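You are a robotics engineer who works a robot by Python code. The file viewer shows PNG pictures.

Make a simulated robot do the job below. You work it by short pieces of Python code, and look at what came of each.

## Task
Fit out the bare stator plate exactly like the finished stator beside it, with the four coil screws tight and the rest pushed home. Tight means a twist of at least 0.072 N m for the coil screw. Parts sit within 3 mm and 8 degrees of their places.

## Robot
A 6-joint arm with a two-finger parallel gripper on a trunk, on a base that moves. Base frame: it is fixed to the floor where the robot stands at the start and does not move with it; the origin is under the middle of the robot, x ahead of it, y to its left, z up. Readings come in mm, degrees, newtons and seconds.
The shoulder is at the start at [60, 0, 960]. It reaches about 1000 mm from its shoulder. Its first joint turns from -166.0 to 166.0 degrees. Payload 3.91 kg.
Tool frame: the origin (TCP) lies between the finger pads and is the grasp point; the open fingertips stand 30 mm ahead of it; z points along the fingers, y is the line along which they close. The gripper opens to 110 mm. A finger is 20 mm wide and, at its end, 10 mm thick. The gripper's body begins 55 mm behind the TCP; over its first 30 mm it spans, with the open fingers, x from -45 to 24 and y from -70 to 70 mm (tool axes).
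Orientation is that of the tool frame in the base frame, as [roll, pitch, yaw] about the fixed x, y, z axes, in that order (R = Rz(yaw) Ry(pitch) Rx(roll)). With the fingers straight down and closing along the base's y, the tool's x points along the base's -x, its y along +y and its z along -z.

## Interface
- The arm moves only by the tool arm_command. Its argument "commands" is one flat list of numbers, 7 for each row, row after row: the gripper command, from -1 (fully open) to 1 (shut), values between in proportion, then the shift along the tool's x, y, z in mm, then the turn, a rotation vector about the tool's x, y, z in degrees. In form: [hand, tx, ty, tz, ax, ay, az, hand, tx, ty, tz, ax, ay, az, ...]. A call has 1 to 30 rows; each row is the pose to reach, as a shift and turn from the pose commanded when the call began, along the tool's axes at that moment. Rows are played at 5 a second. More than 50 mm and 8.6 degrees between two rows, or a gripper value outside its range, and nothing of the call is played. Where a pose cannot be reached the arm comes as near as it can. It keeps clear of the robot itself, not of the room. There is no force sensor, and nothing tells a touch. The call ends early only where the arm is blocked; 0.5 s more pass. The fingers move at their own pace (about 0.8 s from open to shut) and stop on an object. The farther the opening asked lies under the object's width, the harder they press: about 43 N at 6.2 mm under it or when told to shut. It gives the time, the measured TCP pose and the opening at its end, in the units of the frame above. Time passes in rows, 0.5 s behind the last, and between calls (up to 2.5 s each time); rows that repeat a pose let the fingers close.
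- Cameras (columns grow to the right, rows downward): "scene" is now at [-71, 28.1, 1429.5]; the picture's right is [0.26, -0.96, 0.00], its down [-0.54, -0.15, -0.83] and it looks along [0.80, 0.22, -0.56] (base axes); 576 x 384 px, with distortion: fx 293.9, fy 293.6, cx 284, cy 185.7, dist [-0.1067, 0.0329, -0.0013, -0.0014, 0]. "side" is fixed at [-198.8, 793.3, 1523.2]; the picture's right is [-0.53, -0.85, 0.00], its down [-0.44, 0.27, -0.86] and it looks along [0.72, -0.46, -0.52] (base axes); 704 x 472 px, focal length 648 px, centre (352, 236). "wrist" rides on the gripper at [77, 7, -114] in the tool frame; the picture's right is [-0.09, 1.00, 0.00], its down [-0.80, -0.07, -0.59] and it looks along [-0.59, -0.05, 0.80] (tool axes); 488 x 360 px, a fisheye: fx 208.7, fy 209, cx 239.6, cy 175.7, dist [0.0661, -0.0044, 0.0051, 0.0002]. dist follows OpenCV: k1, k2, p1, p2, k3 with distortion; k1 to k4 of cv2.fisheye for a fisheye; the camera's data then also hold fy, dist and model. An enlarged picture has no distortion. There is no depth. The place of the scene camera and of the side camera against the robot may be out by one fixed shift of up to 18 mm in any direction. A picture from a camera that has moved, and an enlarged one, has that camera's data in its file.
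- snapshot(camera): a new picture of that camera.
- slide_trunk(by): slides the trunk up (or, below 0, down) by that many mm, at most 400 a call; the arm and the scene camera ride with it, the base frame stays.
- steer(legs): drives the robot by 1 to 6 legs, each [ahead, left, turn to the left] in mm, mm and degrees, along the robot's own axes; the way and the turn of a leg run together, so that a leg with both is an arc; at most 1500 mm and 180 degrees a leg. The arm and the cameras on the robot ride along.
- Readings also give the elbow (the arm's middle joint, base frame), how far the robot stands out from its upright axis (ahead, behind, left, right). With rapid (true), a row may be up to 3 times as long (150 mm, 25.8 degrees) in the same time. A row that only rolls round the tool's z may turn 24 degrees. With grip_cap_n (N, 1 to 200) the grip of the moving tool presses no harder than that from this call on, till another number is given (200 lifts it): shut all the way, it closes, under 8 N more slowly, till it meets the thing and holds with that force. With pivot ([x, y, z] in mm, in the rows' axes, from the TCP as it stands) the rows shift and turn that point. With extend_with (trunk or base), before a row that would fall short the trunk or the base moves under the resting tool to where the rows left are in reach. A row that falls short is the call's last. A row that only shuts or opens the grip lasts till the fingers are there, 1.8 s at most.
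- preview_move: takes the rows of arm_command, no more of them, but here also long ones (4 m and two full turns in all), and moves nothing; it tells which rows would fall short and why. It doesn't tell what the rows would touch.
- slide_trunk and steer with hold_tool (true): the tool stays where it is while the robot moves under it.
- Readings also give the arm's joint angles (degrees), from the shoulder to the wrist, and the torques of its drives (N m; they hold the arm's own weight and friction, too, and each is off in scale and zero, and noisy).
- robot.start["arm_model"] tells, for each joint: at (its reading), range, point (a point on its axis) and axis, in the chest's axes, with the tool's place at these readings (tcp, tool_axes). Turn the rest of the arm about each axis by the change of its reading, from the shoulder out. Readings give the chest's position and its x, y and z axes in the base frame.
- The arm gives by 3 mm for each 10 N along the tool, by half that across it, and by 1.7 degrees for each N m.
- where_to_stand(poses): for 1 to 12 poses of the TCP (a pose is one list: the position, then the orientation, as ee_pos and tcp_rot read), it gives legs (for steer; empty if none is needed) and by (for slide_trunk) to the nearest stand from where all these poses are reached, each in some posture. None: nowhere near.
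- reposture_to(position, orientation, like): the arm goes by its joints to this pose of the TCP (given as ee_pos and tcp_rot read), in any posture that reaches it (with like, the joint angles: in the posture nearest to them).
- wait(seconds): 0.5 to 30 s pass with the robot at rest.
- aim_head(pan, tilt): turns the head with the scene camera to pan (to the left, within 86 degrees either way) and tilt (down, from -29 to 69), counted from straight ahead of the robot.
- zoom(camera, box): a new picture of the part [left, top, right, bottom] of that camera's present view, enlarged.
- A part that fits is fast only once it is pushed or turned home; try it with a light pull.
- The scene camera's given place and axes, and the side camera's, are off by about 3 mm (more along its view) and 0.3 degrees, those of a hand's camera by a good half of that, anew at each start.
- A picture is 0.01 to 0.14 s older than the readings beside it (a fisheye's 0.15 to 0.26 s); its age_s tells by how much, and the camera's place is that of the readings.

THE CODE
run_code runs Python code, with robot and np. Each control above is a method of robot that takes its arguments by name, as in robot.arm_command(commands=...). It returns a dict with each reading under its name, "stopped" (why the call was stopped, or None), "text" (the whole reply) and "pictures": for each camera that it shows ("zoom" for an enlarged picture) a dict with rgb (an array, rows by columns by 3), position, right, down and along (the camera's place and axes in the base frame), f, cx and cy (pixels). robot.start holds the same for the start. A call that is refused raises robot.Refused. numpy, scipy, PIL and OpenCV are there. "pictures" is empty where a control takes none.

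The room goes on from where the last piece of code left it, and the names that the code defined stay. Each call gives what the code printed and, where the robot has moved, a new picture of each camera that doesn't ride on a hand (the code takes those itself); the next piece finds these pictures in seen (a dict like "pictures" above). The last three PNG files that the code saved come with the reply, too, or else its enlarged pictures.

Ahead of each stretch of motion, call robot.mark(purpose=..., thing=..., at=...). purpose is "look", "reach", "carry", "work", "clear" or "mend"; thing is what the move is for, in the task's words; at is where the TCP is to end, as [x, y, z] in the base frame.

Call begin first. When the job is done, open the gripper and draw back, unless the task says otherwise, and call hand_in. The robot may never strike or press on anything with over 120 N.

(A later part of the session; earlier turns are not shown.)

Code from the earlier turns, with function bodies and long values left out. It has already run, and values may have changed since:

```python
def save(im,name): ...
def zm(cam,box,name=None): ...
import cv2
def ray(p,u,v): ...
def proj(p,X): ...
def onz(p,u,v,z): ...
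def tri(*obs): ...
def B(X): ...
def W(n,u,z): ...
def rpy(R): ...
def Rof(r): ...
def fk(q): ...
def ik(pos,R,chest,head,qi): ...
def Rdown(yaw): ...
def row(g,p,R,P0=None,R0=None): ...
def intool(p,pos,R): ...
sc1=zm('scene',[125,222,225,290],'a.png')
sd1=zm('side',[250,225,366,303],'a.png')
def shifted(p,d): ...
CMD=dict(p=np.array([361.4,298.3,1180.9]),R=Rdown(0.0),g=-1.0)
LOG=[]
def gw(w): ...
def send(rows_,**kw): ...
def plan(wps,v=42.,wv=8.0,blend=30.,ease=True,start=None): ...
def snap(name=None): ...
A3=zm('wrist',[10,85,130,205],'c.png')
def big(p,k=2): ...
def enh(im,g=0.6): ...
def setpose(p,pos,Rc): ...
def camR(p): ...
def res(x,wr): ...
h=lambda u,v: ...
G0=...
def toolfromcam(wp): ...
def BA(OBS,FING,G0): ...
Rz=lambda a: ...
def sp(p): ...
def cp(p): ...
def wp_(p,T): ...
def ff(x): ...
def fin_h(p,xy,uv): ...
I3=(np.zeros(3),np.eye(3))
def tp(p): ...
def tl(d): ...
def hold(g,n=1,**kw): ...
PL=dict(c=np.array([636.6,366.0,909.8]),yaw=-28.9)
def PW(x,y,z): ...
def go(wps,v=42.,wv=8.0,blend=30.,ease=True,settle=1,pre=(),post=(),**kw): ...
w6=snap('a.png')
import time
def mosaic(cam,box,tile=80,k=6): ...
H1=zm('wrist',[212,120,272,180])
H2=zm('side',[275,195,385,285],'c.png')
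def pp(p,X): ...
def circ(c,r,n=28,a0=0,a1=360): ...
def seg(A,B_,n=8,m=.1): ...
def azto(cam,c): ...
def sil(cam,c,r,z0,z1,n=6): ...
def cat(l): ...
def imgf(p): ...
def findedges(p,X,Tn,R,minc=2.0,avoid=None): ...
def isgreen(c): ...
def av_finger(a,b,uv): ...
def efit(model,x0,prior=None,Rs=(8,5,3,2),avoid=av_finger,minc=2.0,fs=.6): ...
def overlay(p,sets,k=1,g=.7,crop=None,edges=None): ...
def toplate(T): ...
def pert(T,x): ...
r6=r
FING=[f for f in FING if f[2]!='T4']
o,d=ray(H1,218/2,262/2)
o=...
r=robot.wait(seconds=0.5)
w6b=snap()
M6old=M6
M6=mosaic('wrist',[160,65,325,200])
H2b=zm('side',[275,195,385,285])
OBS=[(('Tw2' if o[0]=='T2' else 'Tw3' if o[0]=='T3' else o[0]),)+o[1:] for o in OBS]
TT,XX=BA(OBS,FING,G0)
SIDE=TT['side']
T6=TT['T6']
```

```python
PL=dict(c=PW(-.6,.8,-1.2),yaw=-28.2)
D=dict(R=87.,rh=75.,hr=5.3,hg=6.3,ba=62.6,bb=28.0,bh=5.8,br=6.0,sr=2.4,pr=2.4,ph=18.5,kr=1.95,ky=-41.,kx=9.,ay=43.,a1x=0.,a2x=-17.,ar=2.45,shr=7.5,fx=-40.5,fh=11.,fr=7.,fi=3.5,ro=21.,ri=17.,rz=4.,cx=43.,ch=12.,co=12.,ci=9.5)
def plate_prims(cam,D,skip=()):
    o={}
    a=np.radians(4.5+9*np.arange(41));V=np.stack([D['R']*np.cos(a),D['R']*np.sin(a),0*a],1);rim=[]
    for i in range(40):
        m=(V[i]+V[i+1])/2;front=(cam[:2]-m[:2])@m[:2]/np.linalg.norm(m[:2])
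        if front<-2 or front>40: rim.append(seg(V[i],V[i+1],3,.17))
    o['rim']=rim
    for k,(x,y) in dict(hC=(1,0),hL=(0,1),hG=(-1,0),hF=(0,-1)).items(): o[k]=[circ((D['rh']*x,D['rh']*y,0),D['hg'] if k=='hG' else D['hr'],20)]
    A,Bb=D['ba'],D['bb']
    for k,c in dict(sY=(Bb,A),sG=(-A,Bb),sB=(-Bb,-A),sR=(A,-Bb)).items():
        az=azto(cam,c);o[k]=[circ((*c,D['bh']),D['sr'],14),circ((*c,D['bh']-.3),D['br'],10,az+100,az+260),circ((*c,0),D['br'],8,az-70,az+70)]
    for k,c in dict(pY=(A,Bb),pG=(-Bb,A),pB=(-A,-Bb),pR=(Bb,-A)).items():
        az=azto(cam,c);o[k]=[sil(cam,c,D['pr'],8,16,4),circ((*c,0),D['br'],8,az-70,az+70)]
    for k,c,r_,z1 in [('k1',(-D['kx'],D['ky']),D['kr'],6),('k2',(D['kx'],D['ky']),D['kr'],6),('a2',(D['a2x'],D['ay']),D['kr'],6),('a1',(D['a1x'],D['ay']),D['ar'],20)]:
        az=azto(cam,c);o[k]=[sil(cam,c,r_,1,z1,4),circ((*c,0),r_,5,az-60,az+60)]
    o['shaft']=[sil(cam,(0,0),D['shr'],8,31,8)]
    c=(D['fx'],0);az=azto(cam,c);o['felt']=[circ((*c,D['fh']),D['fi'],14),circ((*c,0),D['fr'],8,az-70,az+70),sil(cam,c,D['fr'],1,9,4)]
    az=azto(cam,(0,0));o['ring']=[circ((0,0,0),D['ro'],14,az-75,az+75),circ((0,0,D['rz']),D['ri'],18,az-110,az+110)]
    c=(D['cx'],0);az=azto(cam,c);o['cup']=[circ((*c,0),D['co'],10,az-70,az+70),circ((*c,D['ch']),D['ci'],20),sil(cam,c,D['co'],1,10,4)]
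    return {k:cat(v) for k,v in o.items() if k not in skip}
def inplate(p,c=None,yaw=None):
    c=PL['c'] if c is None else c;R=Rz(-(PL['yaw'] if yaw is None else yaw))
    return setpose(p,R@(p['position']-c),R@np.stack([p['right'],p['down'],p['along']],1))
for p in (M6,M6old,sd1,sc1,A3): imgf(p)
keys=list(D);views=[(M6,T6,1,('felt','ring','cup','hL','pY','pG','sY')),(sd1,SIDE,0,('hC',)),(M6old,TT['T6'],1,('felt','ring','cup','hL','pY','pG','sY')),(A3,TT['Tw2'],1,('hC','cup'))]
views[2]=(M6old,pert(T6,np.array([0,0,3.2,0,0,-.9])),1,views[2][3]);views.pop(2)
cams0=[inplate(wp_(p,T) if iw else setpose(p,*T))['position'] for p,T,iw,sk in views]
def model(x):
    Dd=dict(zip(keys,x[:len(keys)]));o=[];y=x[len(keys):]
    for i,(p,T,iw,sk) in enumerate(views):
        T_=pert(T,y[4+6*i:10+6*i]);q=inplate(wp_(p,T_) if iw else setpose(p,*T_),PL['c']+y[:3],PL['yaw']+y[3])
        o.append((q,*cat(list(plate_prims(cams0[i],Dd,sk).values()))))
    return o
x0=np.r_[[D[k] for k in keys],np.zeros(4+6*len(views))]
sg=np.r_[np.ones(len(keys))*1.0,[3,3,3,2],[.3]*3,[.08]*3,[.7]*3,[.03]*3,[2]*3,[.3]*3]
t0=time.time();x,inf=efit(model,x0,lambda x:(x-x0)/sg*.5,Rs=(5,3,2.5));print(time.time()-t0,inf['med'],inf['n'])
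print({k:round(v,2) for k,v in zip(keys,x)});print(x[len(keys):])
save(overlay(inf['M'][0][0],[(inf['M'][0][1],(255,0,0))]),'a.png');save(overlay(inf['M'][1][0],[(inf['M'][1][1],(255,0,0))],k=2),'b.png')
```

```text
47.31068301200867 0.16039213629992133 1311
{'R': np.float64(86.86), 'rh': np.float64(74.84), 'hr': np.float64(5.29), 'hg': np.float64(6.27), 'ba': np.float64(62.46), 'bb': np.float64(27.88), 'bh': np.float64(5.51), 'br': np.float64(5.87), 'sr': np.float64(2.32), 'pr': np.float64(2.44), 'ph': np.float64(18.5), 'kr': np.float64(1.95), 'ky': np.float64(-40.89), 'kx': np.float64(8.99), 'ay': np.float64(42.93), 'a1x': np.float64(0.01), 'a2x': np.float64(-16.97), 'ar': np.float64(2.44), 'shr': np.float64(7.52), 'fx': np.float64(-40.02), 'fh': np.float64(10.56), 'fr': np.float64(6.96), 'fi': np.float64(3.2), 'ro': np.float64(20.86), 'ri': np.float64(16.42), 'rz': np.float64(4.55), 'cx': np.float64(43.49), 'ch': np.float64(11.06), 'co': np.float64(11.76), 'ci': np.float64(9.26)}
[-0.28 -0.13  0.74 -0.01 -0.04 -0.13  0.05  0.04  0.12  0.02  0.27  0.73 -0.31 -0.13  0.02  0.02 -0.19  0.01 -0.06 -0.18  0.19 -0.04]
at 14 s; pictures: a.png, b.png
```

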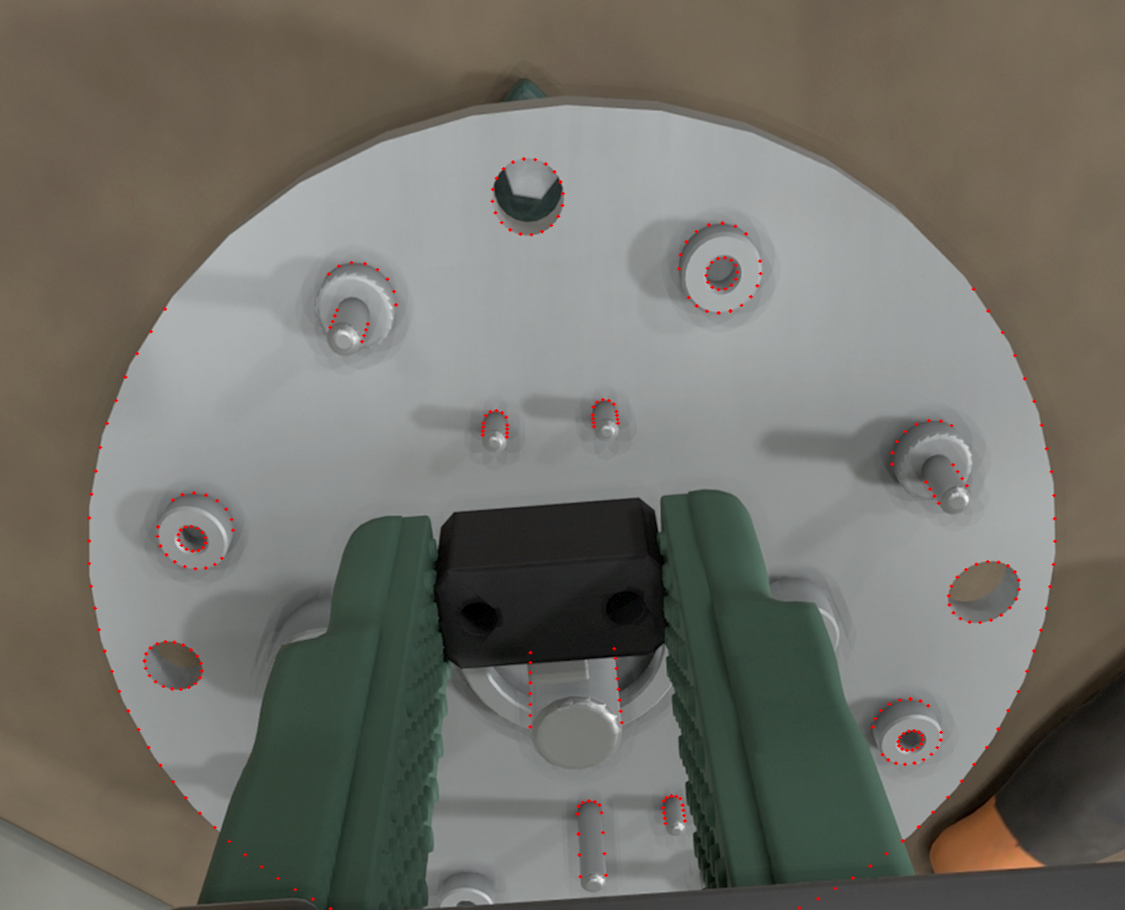

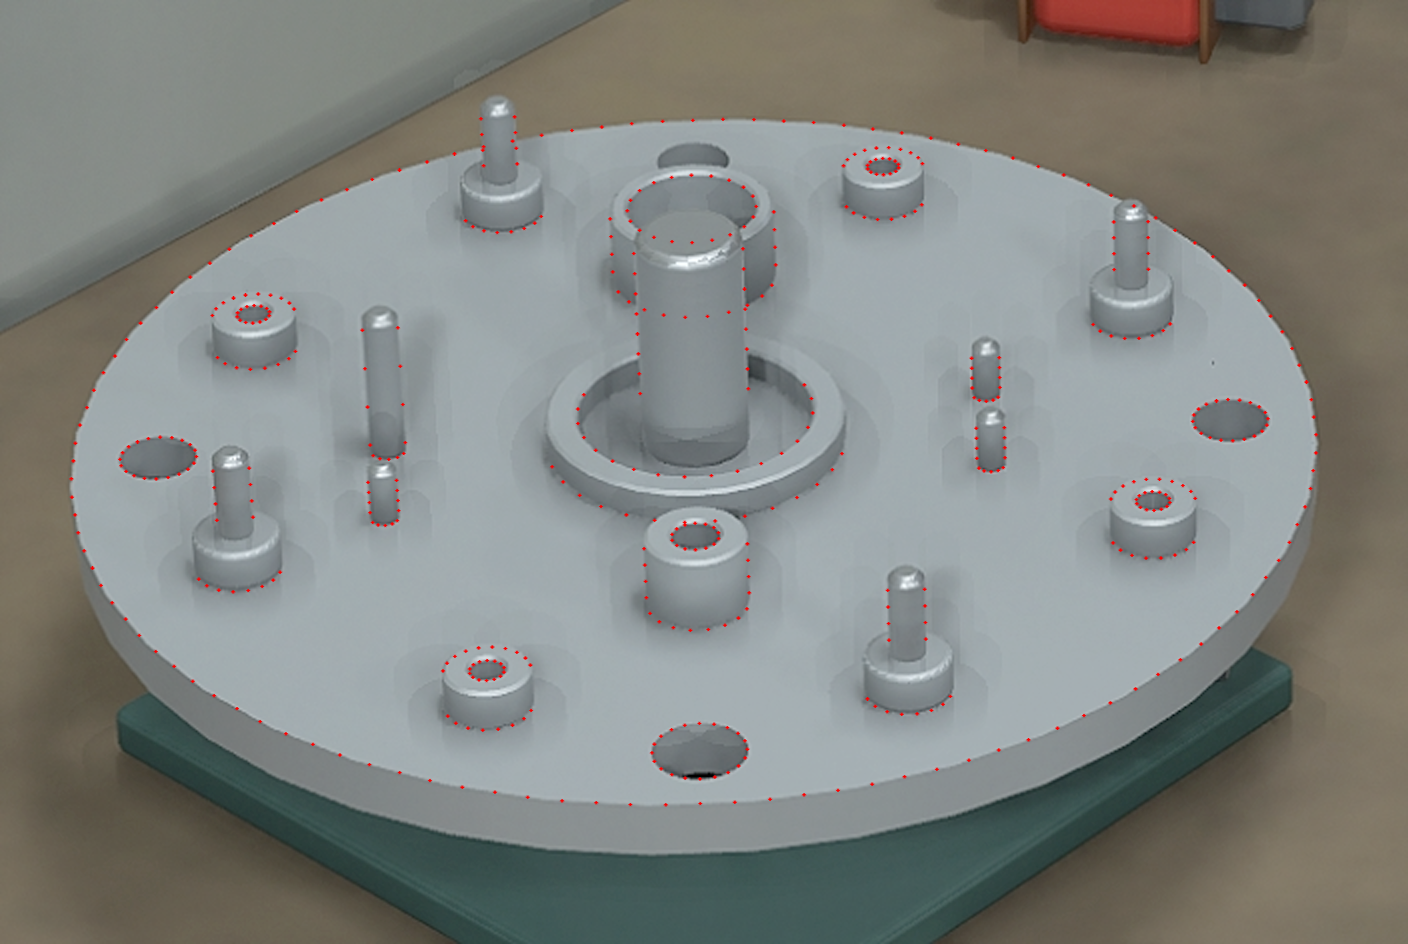

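```python
y=x[len(keys):];D={k:float(v*1.002) for k,v in zip(keys,x)}
D.update(R=87.02,rh=75.,ky=-41.,kx=9.,ay=43.,a1x=0.,a2x=-17.,fx=-40.05)
PL=dict(c=PL['c']+y[:3],yaw=PL['yaw']+y[3]);SIDE=pert(SIDE,y[10:16]);T6=pert(T6,y[4:10]);print(PL)
def rigid(x,X,T0=I3):
    t,R=pert(T0,x);return X@R.T+t
def PLT(): return PL['c'],Rz(PL['yaw'])
def locfit(p,T0,wrist=True,skip=(),extra=None,sg=(3,3,3,.25,.25,.4),Rs=(14,8,4,2.5),avoid=av_finger):
    mk=(lambda T:wp_(p,T)) if wrist else (lambda T:setpose(p,*T))
    imgf(p);cam=inplate(mk(T0))['position'];pr=plate_prims(cam,D,skip)
    if extra: pr.update(extra(cam))
    X,Tn=cat(list(pr.values()));c,R=PLT();X=X@R.T+c;Tn=Tn@R.T
    x,inf=efit(lambda x:[(mk(pert(T0,x)),X,Tn)],np.zeros(6),lambda x:x/np.array(sg)*.4,Rs=Rs,avoid=avoid)
    print('loc d',x,'med',round(inf['med'],2),'n',inf['n'],'sd',inf['sd']*.4);inf['X']=X
    return pert(T0,x),inf
SIDE,inf=locfit(sd1,SIDE,False,('hC',),sg=(3,3,3,.05,.05,.05),Rs=(4,2.5))
T6,inf=locfit(M6,T6,True,('felt','ring','cup','hL','pY','pG','sY'),Rs=(4,2.5))
print(T6[0],rpy(T6[1]),T6[0]-CMD['p'])
# part frame: z up, x toward the camera side(= tool x), y = -tool y
FL=np.diag([1.,-1,-1])
def pk_prims(L,Wd,H,c,hr):
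    o=[seg((Wd/2,-L/2+c,-H),(Wd/2,L/2-c,-H),12),seg((-Wd/2,-L/2+c,0),(-Wd/2,L/2-c,0),12),seg((Wd/2,-L/2+c,0),(Wd/2,L/2-c,0),12)]
    for s_ in(-1,1):
        o+=[seg((Wd/2,s_*(L/2-c),-H),(Wd/2-c,s_*L/2,-H),3,.2),seg((-Wd/2,s_*(L/2-c),0),(-Wd/2+c,s_*L/2,0),3,.2),circ((0,s_*9,0),hr,20),seg((Wd/2-c,s_*L/2,-H),(Wd/2-c,s_*L/2,-H+4),3)]
    return cat(o)
imgf(H1)
def model(x):
    X,Tn=pk_prims(*x[4:]);R=FL@Rz(x[3]);return [(tp(H1),X@R.T+x[:3],Tn@R.T)]
x0=np.array([0,0,20.5,-.3,28,14,16,2,2.3]);sg=np.array([3,3,3,2,.1,.1,.3,.3,.3])
x,inf=efit(model,x0,lambda x:(x-x0)/sg*.3,Rs=(10,6,3,2),avoid=None,minc=1);print(x,inf['med'],inf['sd']*.3)
save(overlay(inf['M'][0][0],[(inf['M'][0][1],(255,0,0))],k=2,g=.45),'a.png');xpk=x
```

```text
{'c': array([636.18, 366.86, 909.34]), 'yaw': np.float64(-28.209096549945457)}
loc d [-1.34  1.43  0.86 -0.04  0.   -0.02] med 0.14 n 520 sd [0.16 0.25 0.25 0.01 0.01 0.01]
loc d [-0.11 -0.21  0.39  0.    0.01  0.  ] med 0.19 n 297 sd [0.03 0.03 0.03 0.02 0.02 0.01]
[616.84 329.45 995.83] [ 179.59    0.05 -118.96] [ 0.06 -0.66  1.03]
[-0.13 -0.02 20.56 -0.07 27.85 13.89 15.89  1.97  2.36] 0.2807278606496001 [0.08 0.01 0.14 0.04 0.05 0.02 0.03 0.03 0.01]
at 14 s; pictures: a.png
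```

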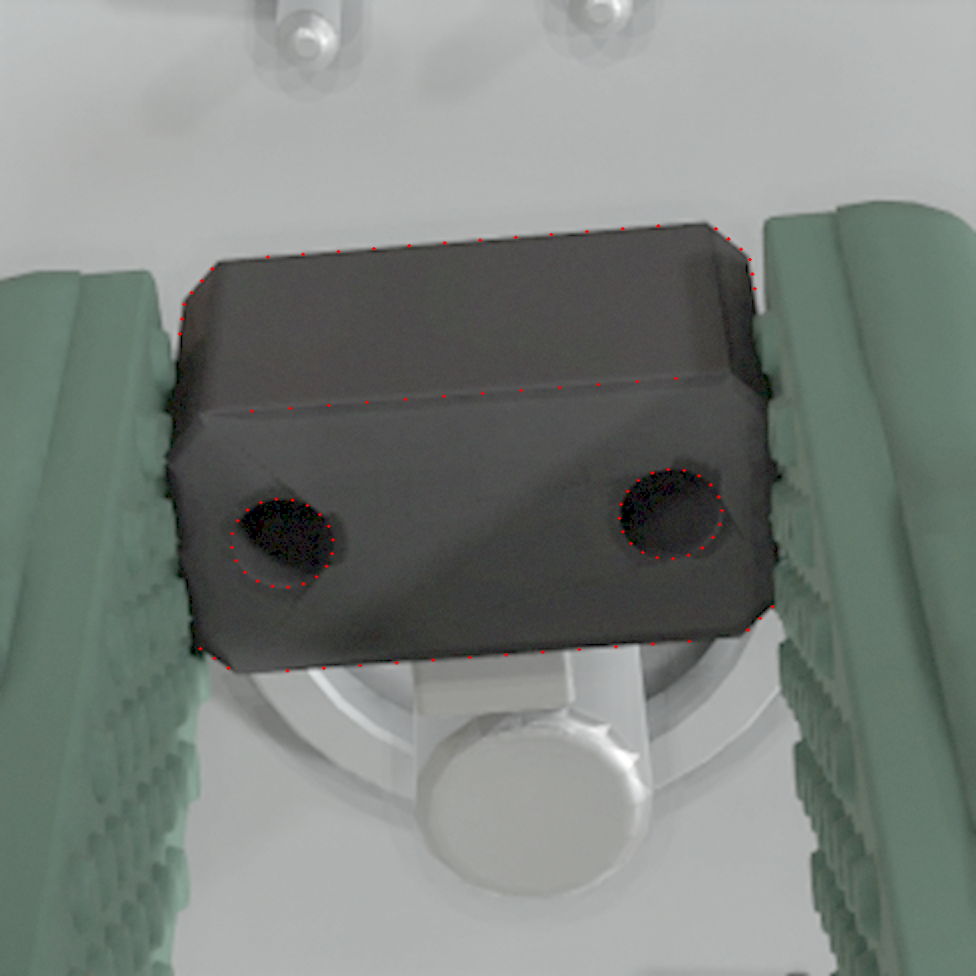

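```python
def TW(T,X): return np.array(X,float)@T[1].T+T[0]
X=TW(T6,[[-.13-5,14,36.5],[-.13+5,14,36.5],[-9.8,14.4,30],[9.8,14.4,30],[-9.8,20,20],[9.8,20,20],[-9.8,24,5],[9.8,24,5]])
print(pp(sp(H2b),X))
H4=zm('side',[315,215,350,245]);save(overlay(sp(H4),[(X,(255,0,0))],k=1.5),'a.png')
```

```text
[[345.7  233.33]
 [377.65 232.51]
 [330.39 216.5 ]
 [393.23 214.9 ]
 [330.09 197.92]
 [393.52 196.33]
 [329.38 162.21]
 [393.48 160.63]]
at 14 s; pictures: a.png
```

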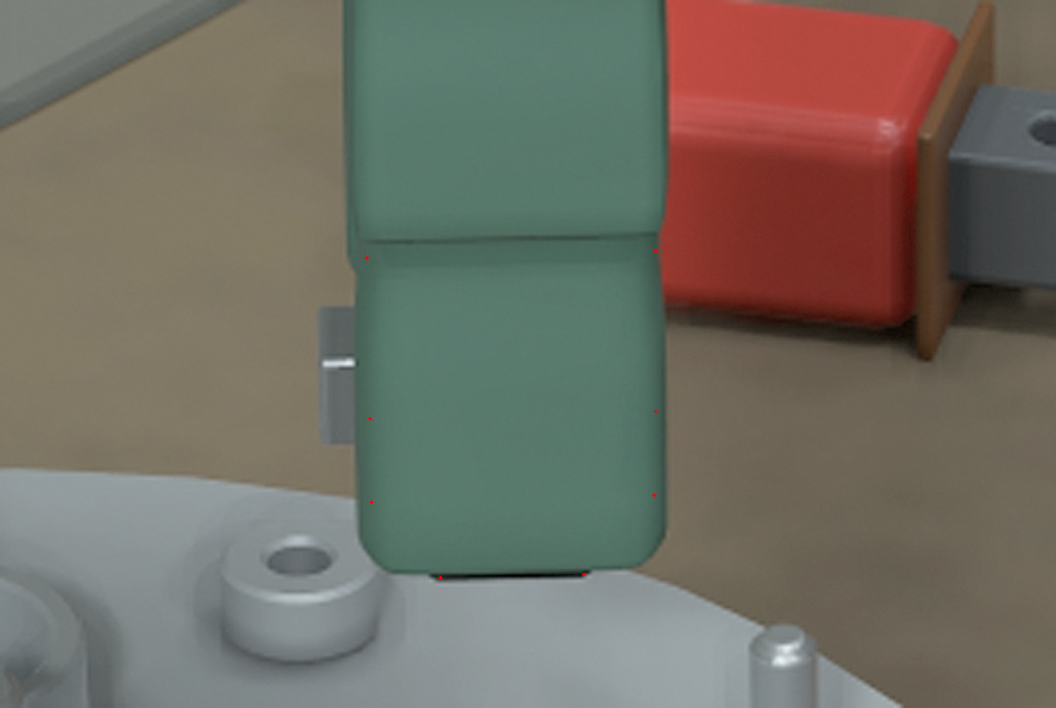

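```python
def sync(T):
    CMD['p']=T[0].copy();CMD['R']=T[1].copy()
def want(pt_tool,Xw,R): return np.array(Xw)-R@np.array(pt_tool,float)
def rest():
    r=robot.wait(seconds=0.5);LOG[-1]['rest']={k:v for k,v in r.items() if k!='pictures'};return r
sync(T6)
PT_=np.array([-.2,0,36.5]);Rd=Rdown(PL['yaw']+90+.07)
tg=want(PT_,PW(0,-41,10.),Rd)
r=go([(tg,Rd,None)],v=20,settle=0);r=rest()
M7=mosaic('wrist',[140,70,345,200])
T7,inf=locfit(M7,(CMD['p'],CMD['R']),True,('ring','cup','hL','pY','pG','sY','k1','k2','a1','a2','shaft'))
print(toplate((TW(T7,PT_),T7[1]))[0],rpy(toplate(T7)[1]),r['tcp_rot'])
save(overlay(inf['M'][0][0],[(inf['X'],(255,0,0))]),'a.png')
```

```text
t 14.9 cmd [616.71 330.56 955.84] err [ 0.29  1.04 -0.74] rot [-0.24 -0.44  0.04] w 27.2 q [-63.1, 25.6, 0.0, 91.6, -0.5, 62.7, 1.3] 
loc d [ 1.09  1.12 -0.72 -0.18 -0.22  0.17] med 0.15 n 212 sd [0.02 0.02 0.02 0.02 0.02 0.01]
[  0.61 -39.53   9.28] [-179.72   -0.06  -89.76] [-179.5, 0.0, -118.1]
at 15 s; pictures: scene, side, a.png
```

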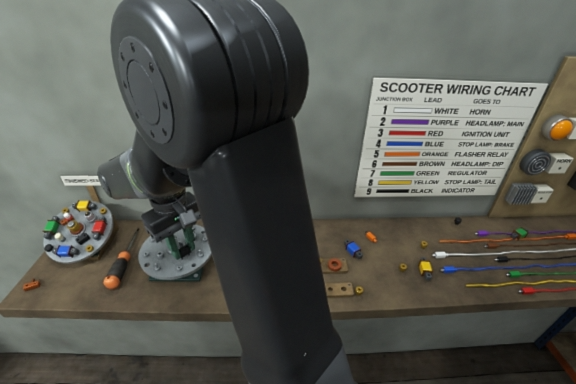

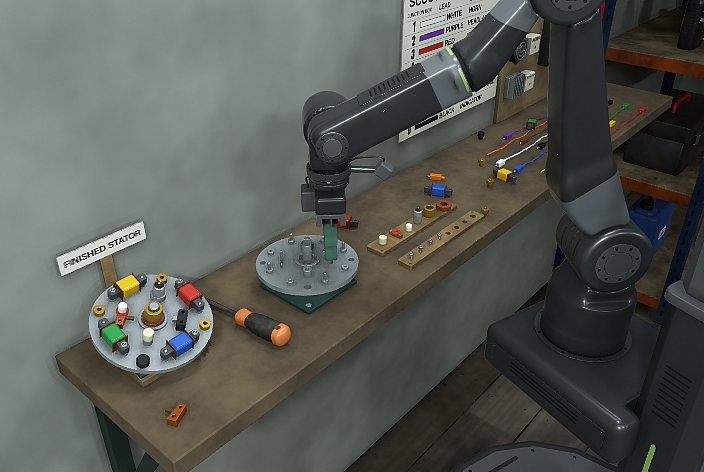

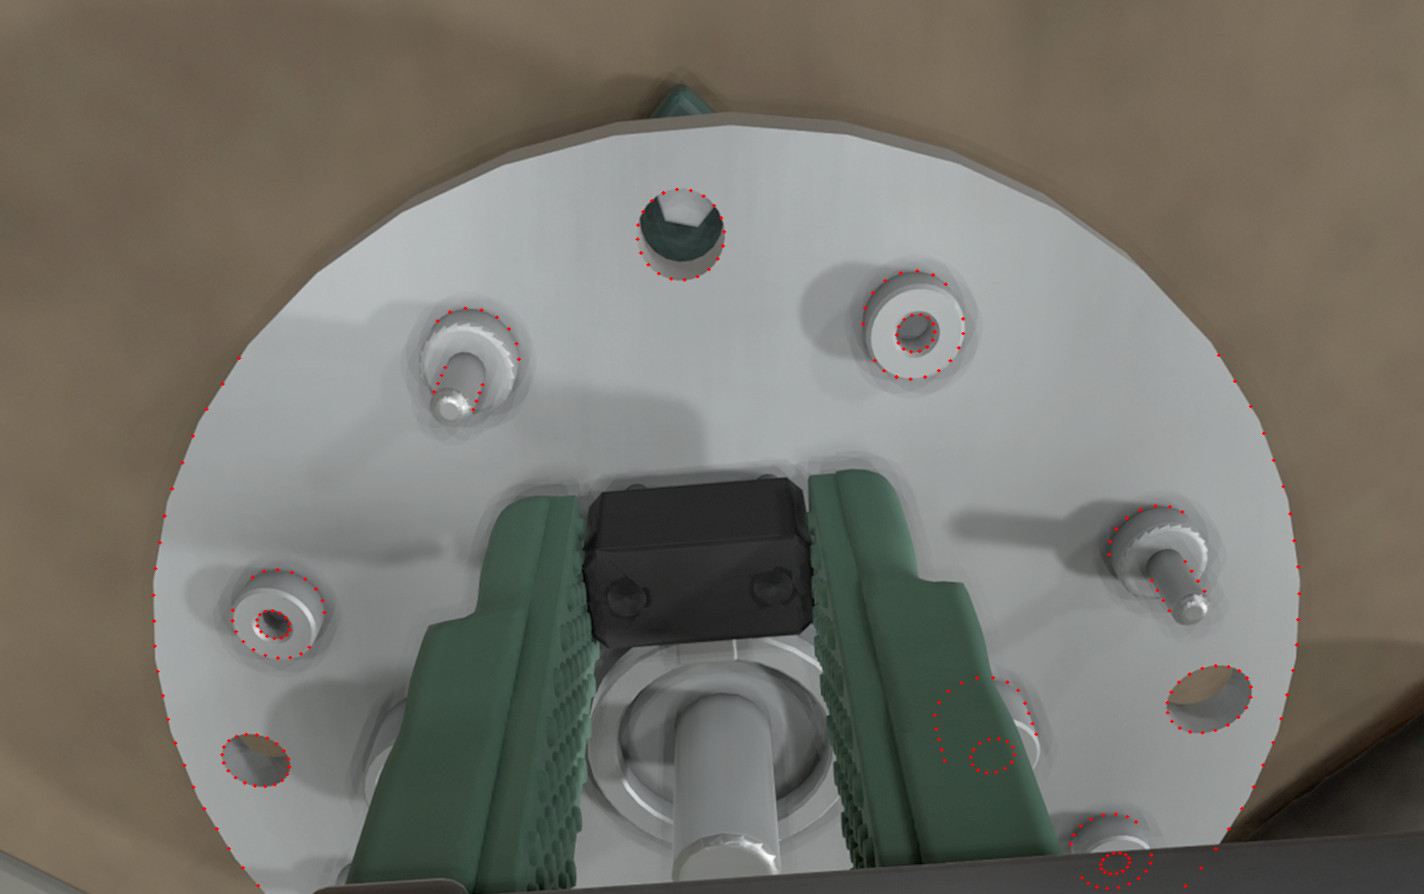

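```python
SKP=('ring','cup','hL','pY','pG','sY','k1','k2','a1','a2','shaft','felt','sG')
def meas(skip,T0=None,box=[140,70,345,200],show='a.png',**kw):
    M=mosaic('wrist',box);T,inf=locfit(M,T0 or (CMD['p'],CMD['R']),True,skip,**kw)
    if show: save(overlay(inf['M'][0][0],[(inf['X'],(255,0,0))]),show)
    LOG[-1]['T']=T
    return T,M
def rep(T,pt): 
    o=toplate((TW(T,pt),T[1]));print('part at',o[0],'rpy',rpy(o[1]));return o[0]
sync(T7)
tg=want(PT_,PW(0,-41,9.3),CMD['R'])
r=send([(1.,tg,CMD['R'])]);r=rest()
T8,M8=meas(SKP,show=None);rep(T8,PT_)
```

```text
t 15.9 cmd [616.57 330.67 955.14] err [ 0.23 -0.37  1.36] rot [-0.05 -0.22 -0.13] w 27.2 q [-63.3, 25.5, 0.0, 91.8, -0.6, 62.7, 1.5] 
loc d [-0.26  0.44  0.36  0.   -0.    0.  ] med 0.13 n 192 sd [0.02 0.02 0.02 0.03 0.02 0.01]
part at [ -0.44 -40.73   9.66] rpy [-179.72   -0.05  -89.76]
at 16 s; pictures: scene, side, 130_zoom.png, 131_zoom.png, 132_zoom.png
```

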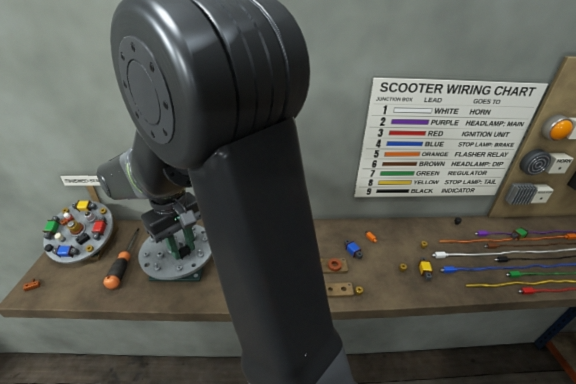

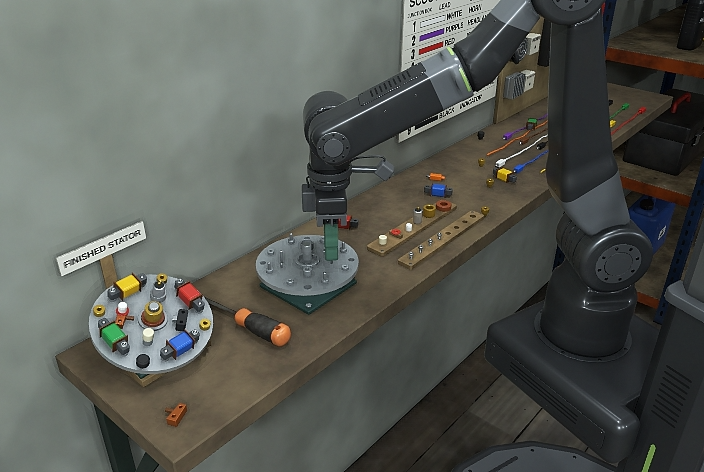

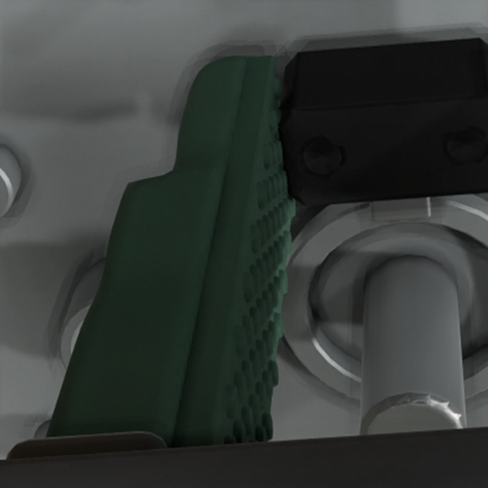

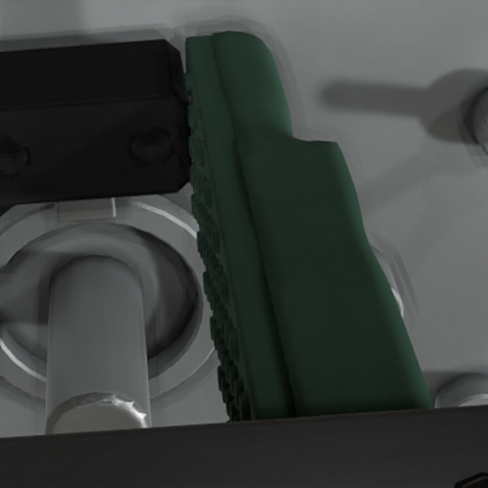

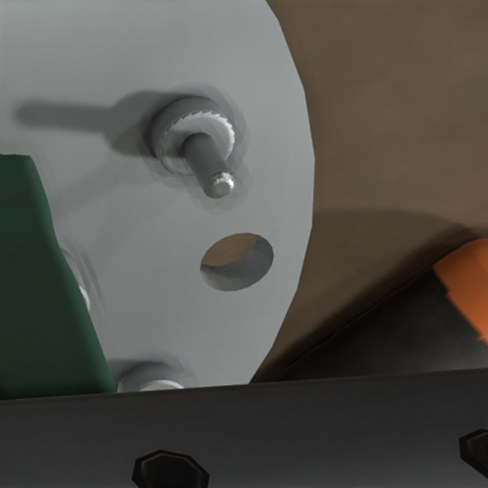

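```python
sync(T8)
robot.mark(purpose='work',thing='black pickup block',at=list(PW(0,-41,36.5)))
R_=CMD['R']
r=send([(1.,want(PT_,PW(0,-41,z),R_),R_) for z in (7,4,1,-2,-4.5)]);r=rest()
T9,M9=meas(SKP,T0=(want(PT_,PW(0,-41,.5),R_),R_));rep(T9,PT_)
H1=zm('wrist',[212,120,272,180]);imgf(H1)
x,inf=efit(model,xpk,lambda x:(x-xpk)/np.array([3,3,3,2,.01,.01,.01,.01,.01])*.3,Rs=(10,6,3,2),avoid=None,minc=1);print(x,inf['med'])
save(overlay(inf['M'][0][0],[(inf['M'][0][1],(255,0,0))],k=1.5,g=.45),'b.png')
zm('side',[305,235,355,275],'c.png');print(r['joint torques'],LOG[-2]['rest']['joint torques'])
```

```text
t 17.6 cmd [616.57 330.67 941.34] err [-0.97 -0.27  3.66] rot [ 0.08 -0.18 -0.03] w 27.2 q [-63.2, 26.3, 0.0, 92.5, -0.4, 61.1, 1.3] 
loc d [ 0.02  0.19 -0.25  0.23  0.03  0.03] med 0.12 n 189 sd [0.01 0.01 0.02 0.02 0.02 0.01]
part at [ -0.16 -40.7    0.25] rpy [-179.85    0.13  -89.73]
[-0.08 -0.04 20.46 -0.03 27.85 13.89 15.89  1.97  2.37] 0.2059370666289979
[-0.97, -10.04, -0.57, -3.49, 0.03, -0.04, 0.04] [-0.26, -14.09, -0.29, -7.17, -0.78, -0.05, 0.06]
at 18 s; pictures: scene, side, a.png, b.png, c.png
```

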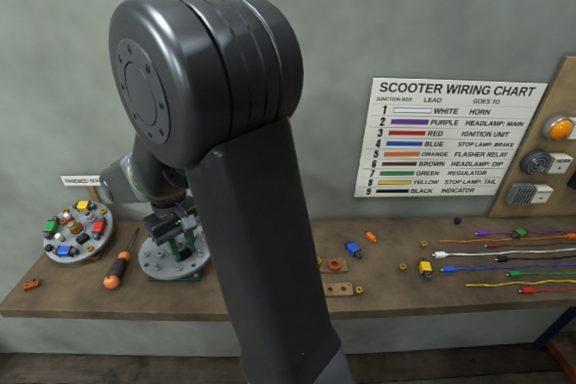

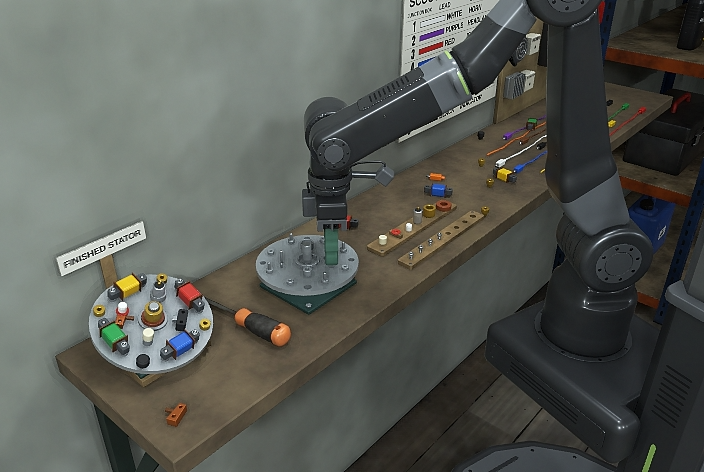

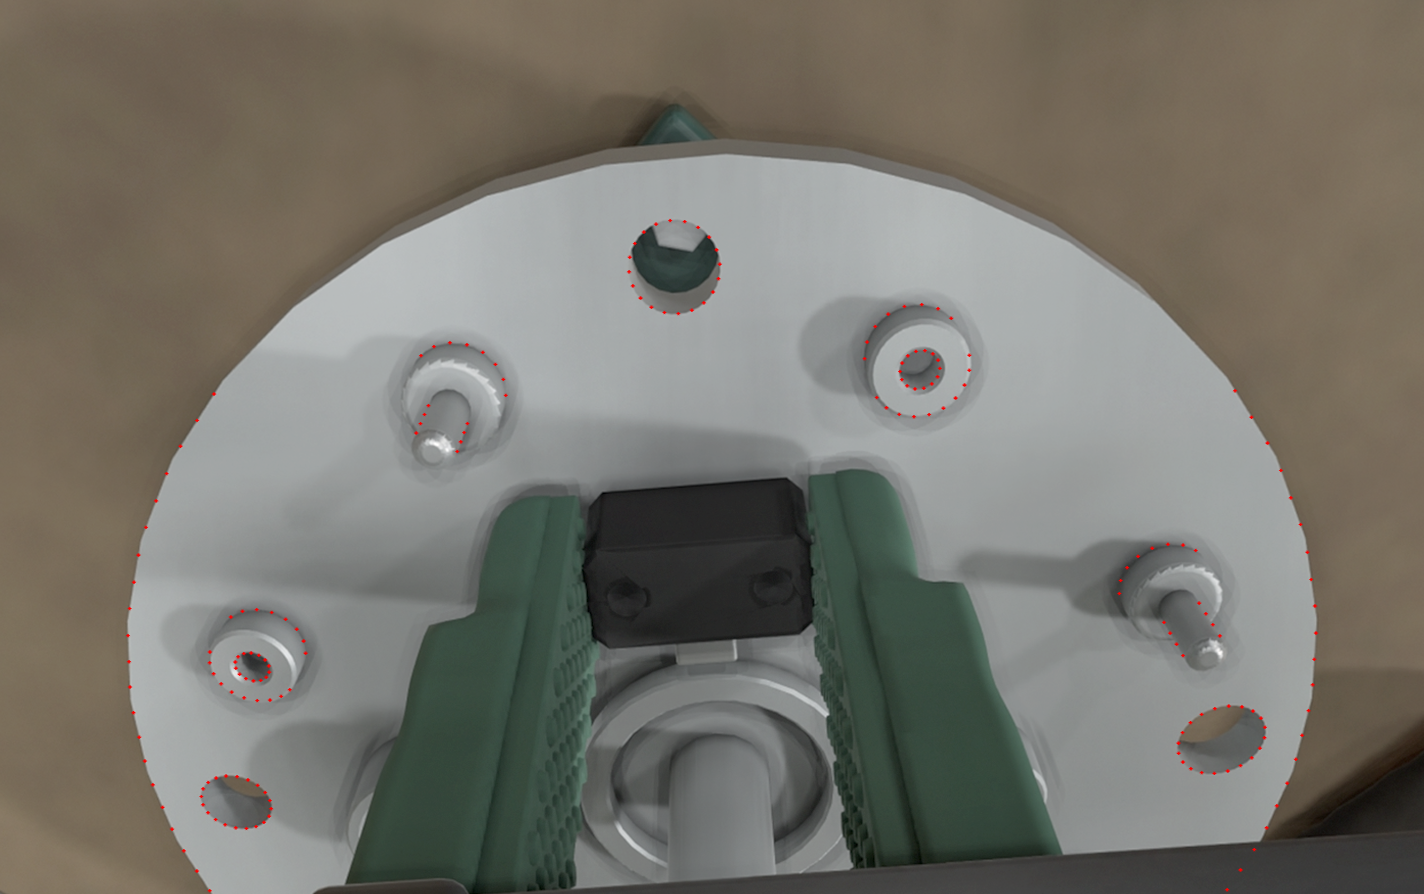

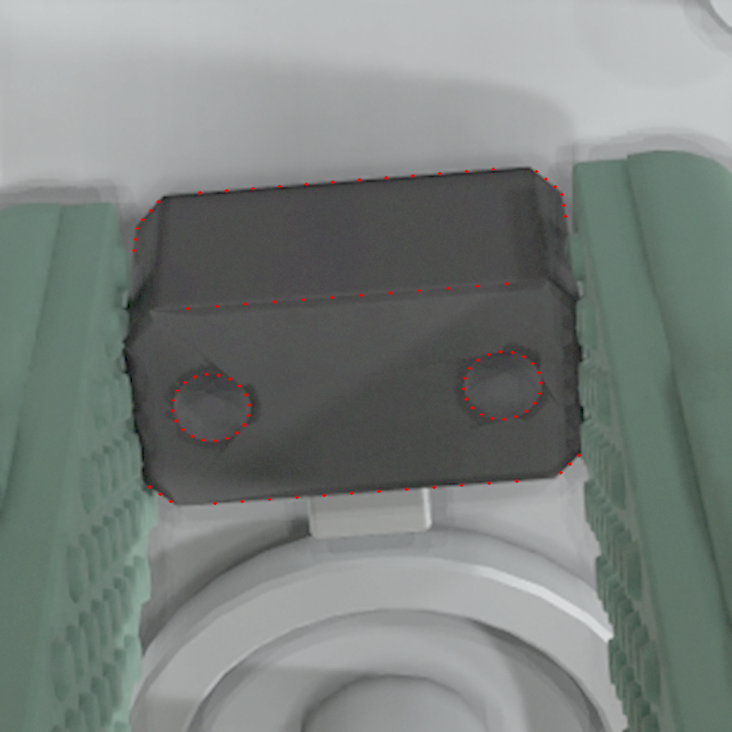

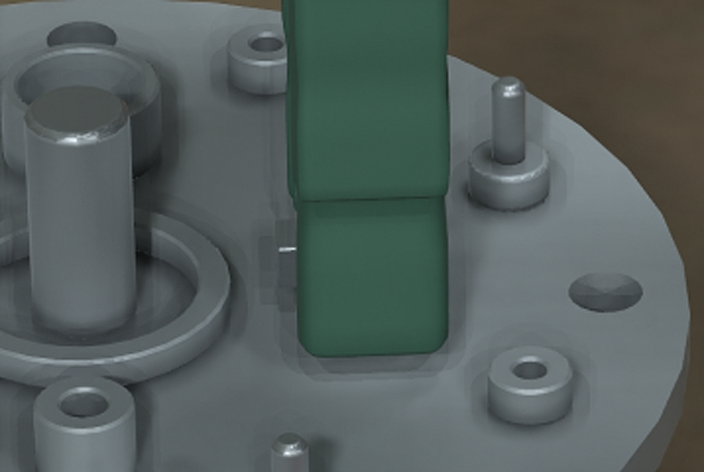

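```python
r=send([(1.,want(PT_,PW(0,-41,z),R_),R_) for z in (-1,1.9)]);r=rest()
T10,M10=meas(SKP,T0=T9);rep(T10,PT_)
H1=zm('wrist',[212,120,272,180]);imgf(H1)
x,inf=efit(model,xpk,lambda x:(x-xpk)/np.array([3,3,3,2,.01,.01,.01,.01,.01])*.3,Rs=(10,6,3,2),avoid=None,minc=1);print(x,inf['med'])
print(r['joint torques'])
```

```text
t 18.9 cmd [616.57 330.67 947.74] err [-0.87 -1.47 -0.44] rot [-0.1  -0.31 -0.03] w 27.2 q [-63.2, 26.1, 0.0, 92.6, -0.5, 61.3, 1.3] 
loc d [ 0.13 -0.67  0.51 -0.2  -0.02 -0.03] med 0.12 n 189 sd [0.01 0.02 0.02 0.02 0.02 0.01]
part at [  0.34 -41.33   0.76] rpy [-179.74   -0.03  -89.76]
[-0.06 -0.04 20.43 -0.05 27.85 13.9  15.89  1.97  2.37] 0.2552438121529367
[-0.52, -14.5, -0.27, -6.88, -0.83, 0.04, 0.06]
at 19 s; pictures: scene, side, a.png
```

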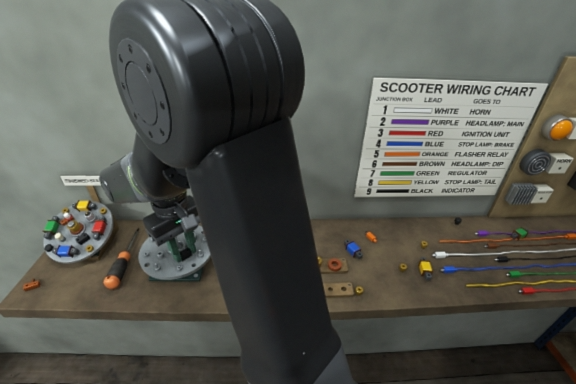

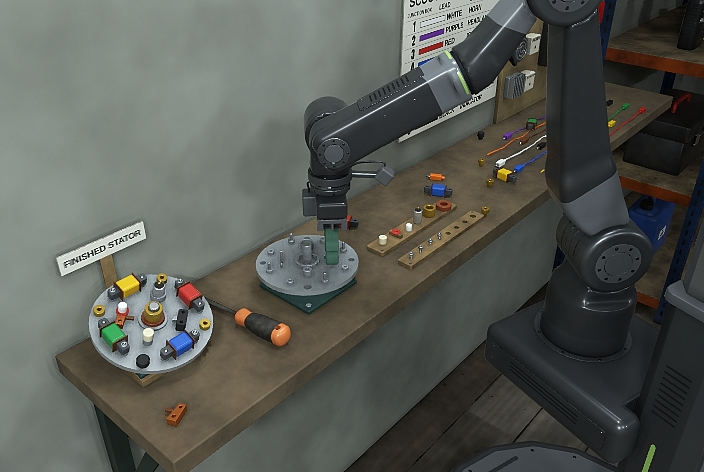

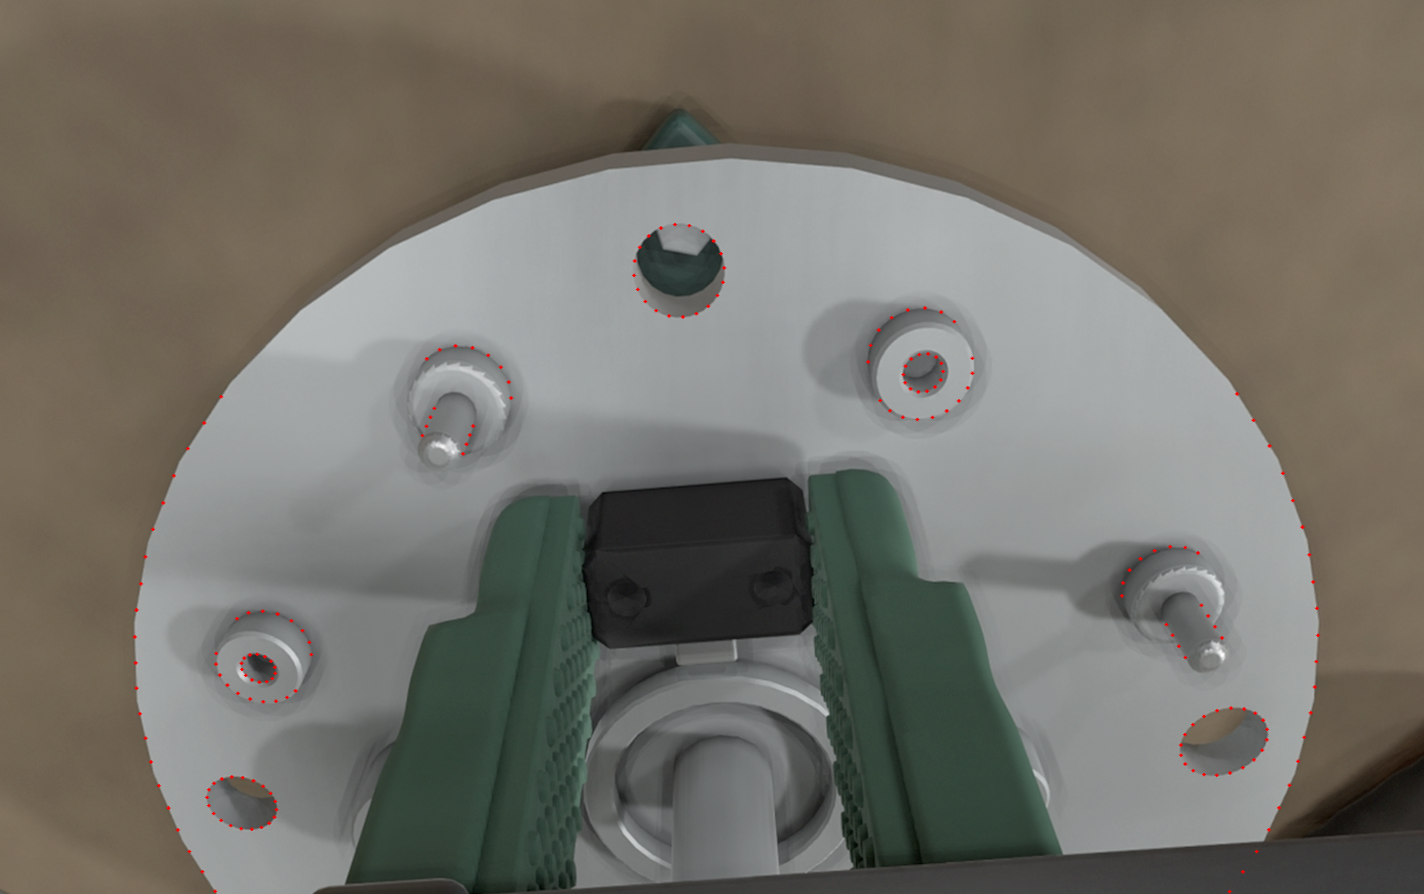

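```python
r=send([(1.,want(PT_,PW(0,-41,z),R_),R_) for z in (3.9,)]);r=rest()
T11,M11=meas(SKP,T0=T10);rep(T11,PT_)
print(r['joint torques'])
```

```text
t 19.9 cmd [616.57 330.67 949.74] err [-0.27 -0.77 -1.24] rot [-0.01 -0.35 -0.03] w 27.2 q [-63.2, 25.8, 0.0, 92.4, -0.5, 61.6, 1.4] 
loc d [-0.43 -0.04  2.44  0.03 -0.02  0.  ] med 0.12 n 191 sd [0.01 0.02 0.02 0.02 0.02 0.01]
part at [ -0.02 -41.55   3.2 ] rpy [-179.74    0.01  -89.76]
[-0.26, -13.98, -0.62, -6.88, -0.78, 0.16, 0.06]
at 20 s; pictures: scene, side, a.png
```

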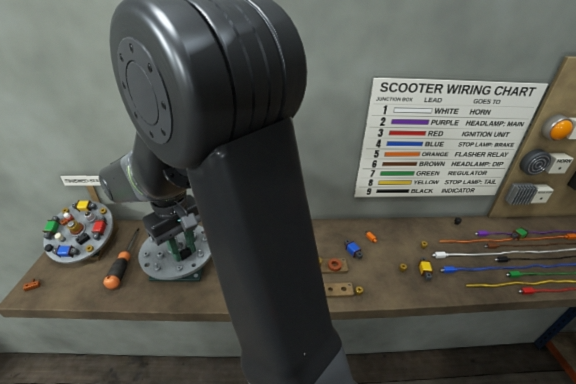

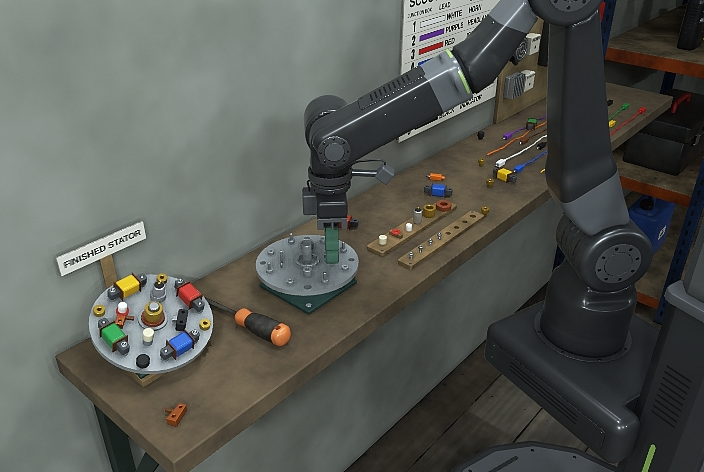

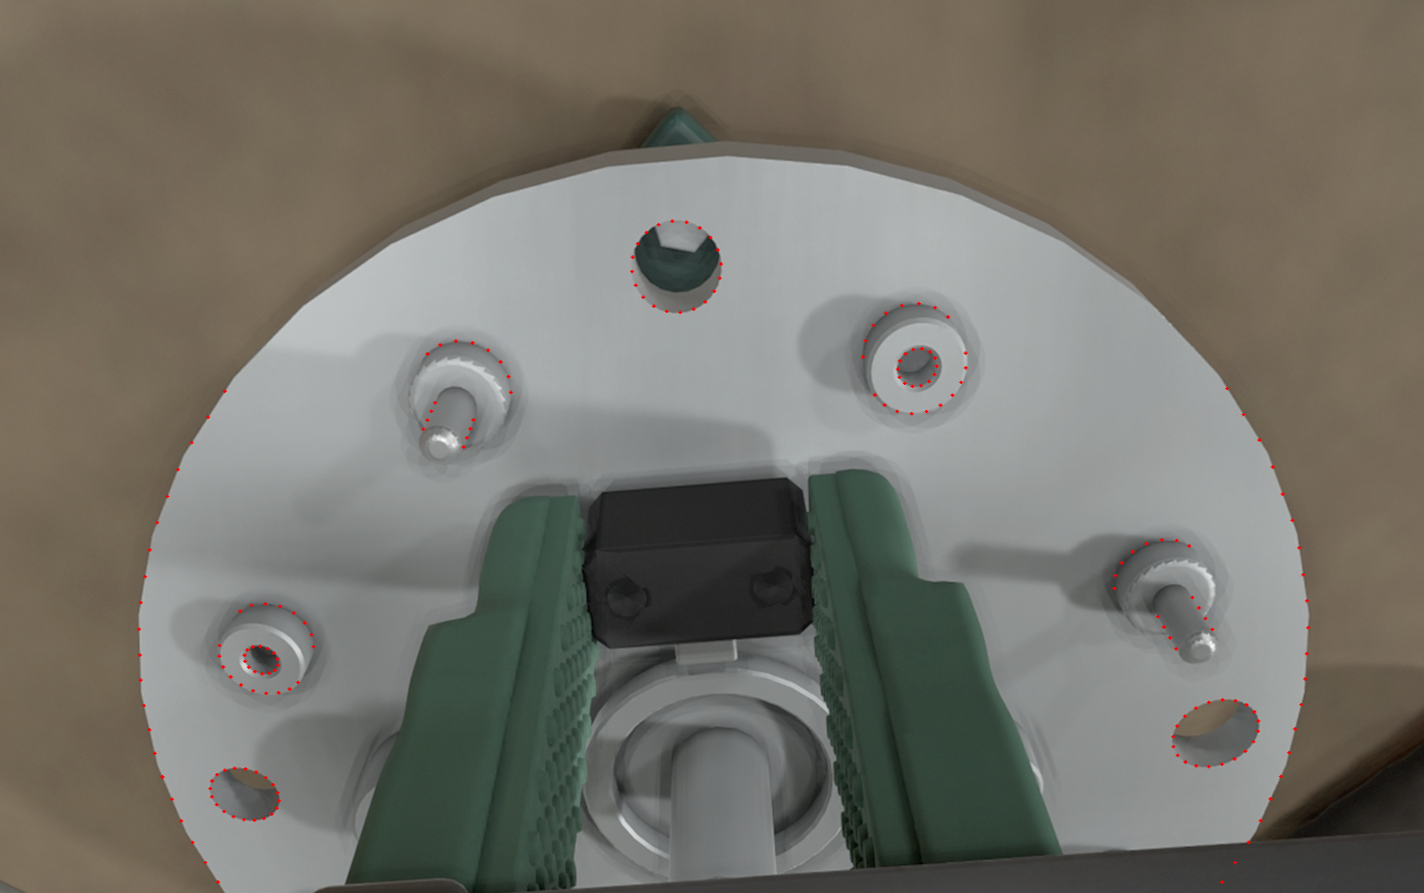

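```python
robot.mark(purpose='work',thing='black pickup block',at=list(PW(0,-41,36.5)))
r=send([(1.,want(PT_,PW(0,-41,z),R_),R_) for z in (7.5,10,7,3,-1,-5,-8,-10)]);r=rest()
T12,M12=meas(SKP,T0=T9);rep(T12,PT_)
print(r['joint torques'])
H1=zm('wrist',[212,120,272,180]);imgf(H1)
x,inf=efit(model,xpk,lambda x:(x-xpk)/np.array([3,3,3,2,.01,.01,.01,.01,.01])*.3,Rs=(10,6,3,2),avoid=None,minc=1);print(x,inf['med'])
```

```text
t 22.2 cmd [616.57 330.67 935.84] err [ 0.03 -0.17  9.76] rot [ 0.17 -0.22 -0.03] w 27.2 q [-63.1, 26.4, 0.0, 92.4, -0.4, 61.0, 1.2] 
loc d [-0.1  -0.4  -0.27  0.09 -0.11  0.01] med 0.11 n 186 sd [0.01 0.01 0.02 0.02 0.02 0.01]
part at [ -0.03 -41.02  -0.02] rpy [-179.8     0.26  -89.72]
[-1.13, -4.29, -0.49, 0.44, 0.83, -0.19, 0.09]
[-0.05 -0.03 20.29 -0.24 27.85 13.89 15.89  1.97  2.37] 0.17942048101037456
at 23 s; pictures: scene, side, a.png
```

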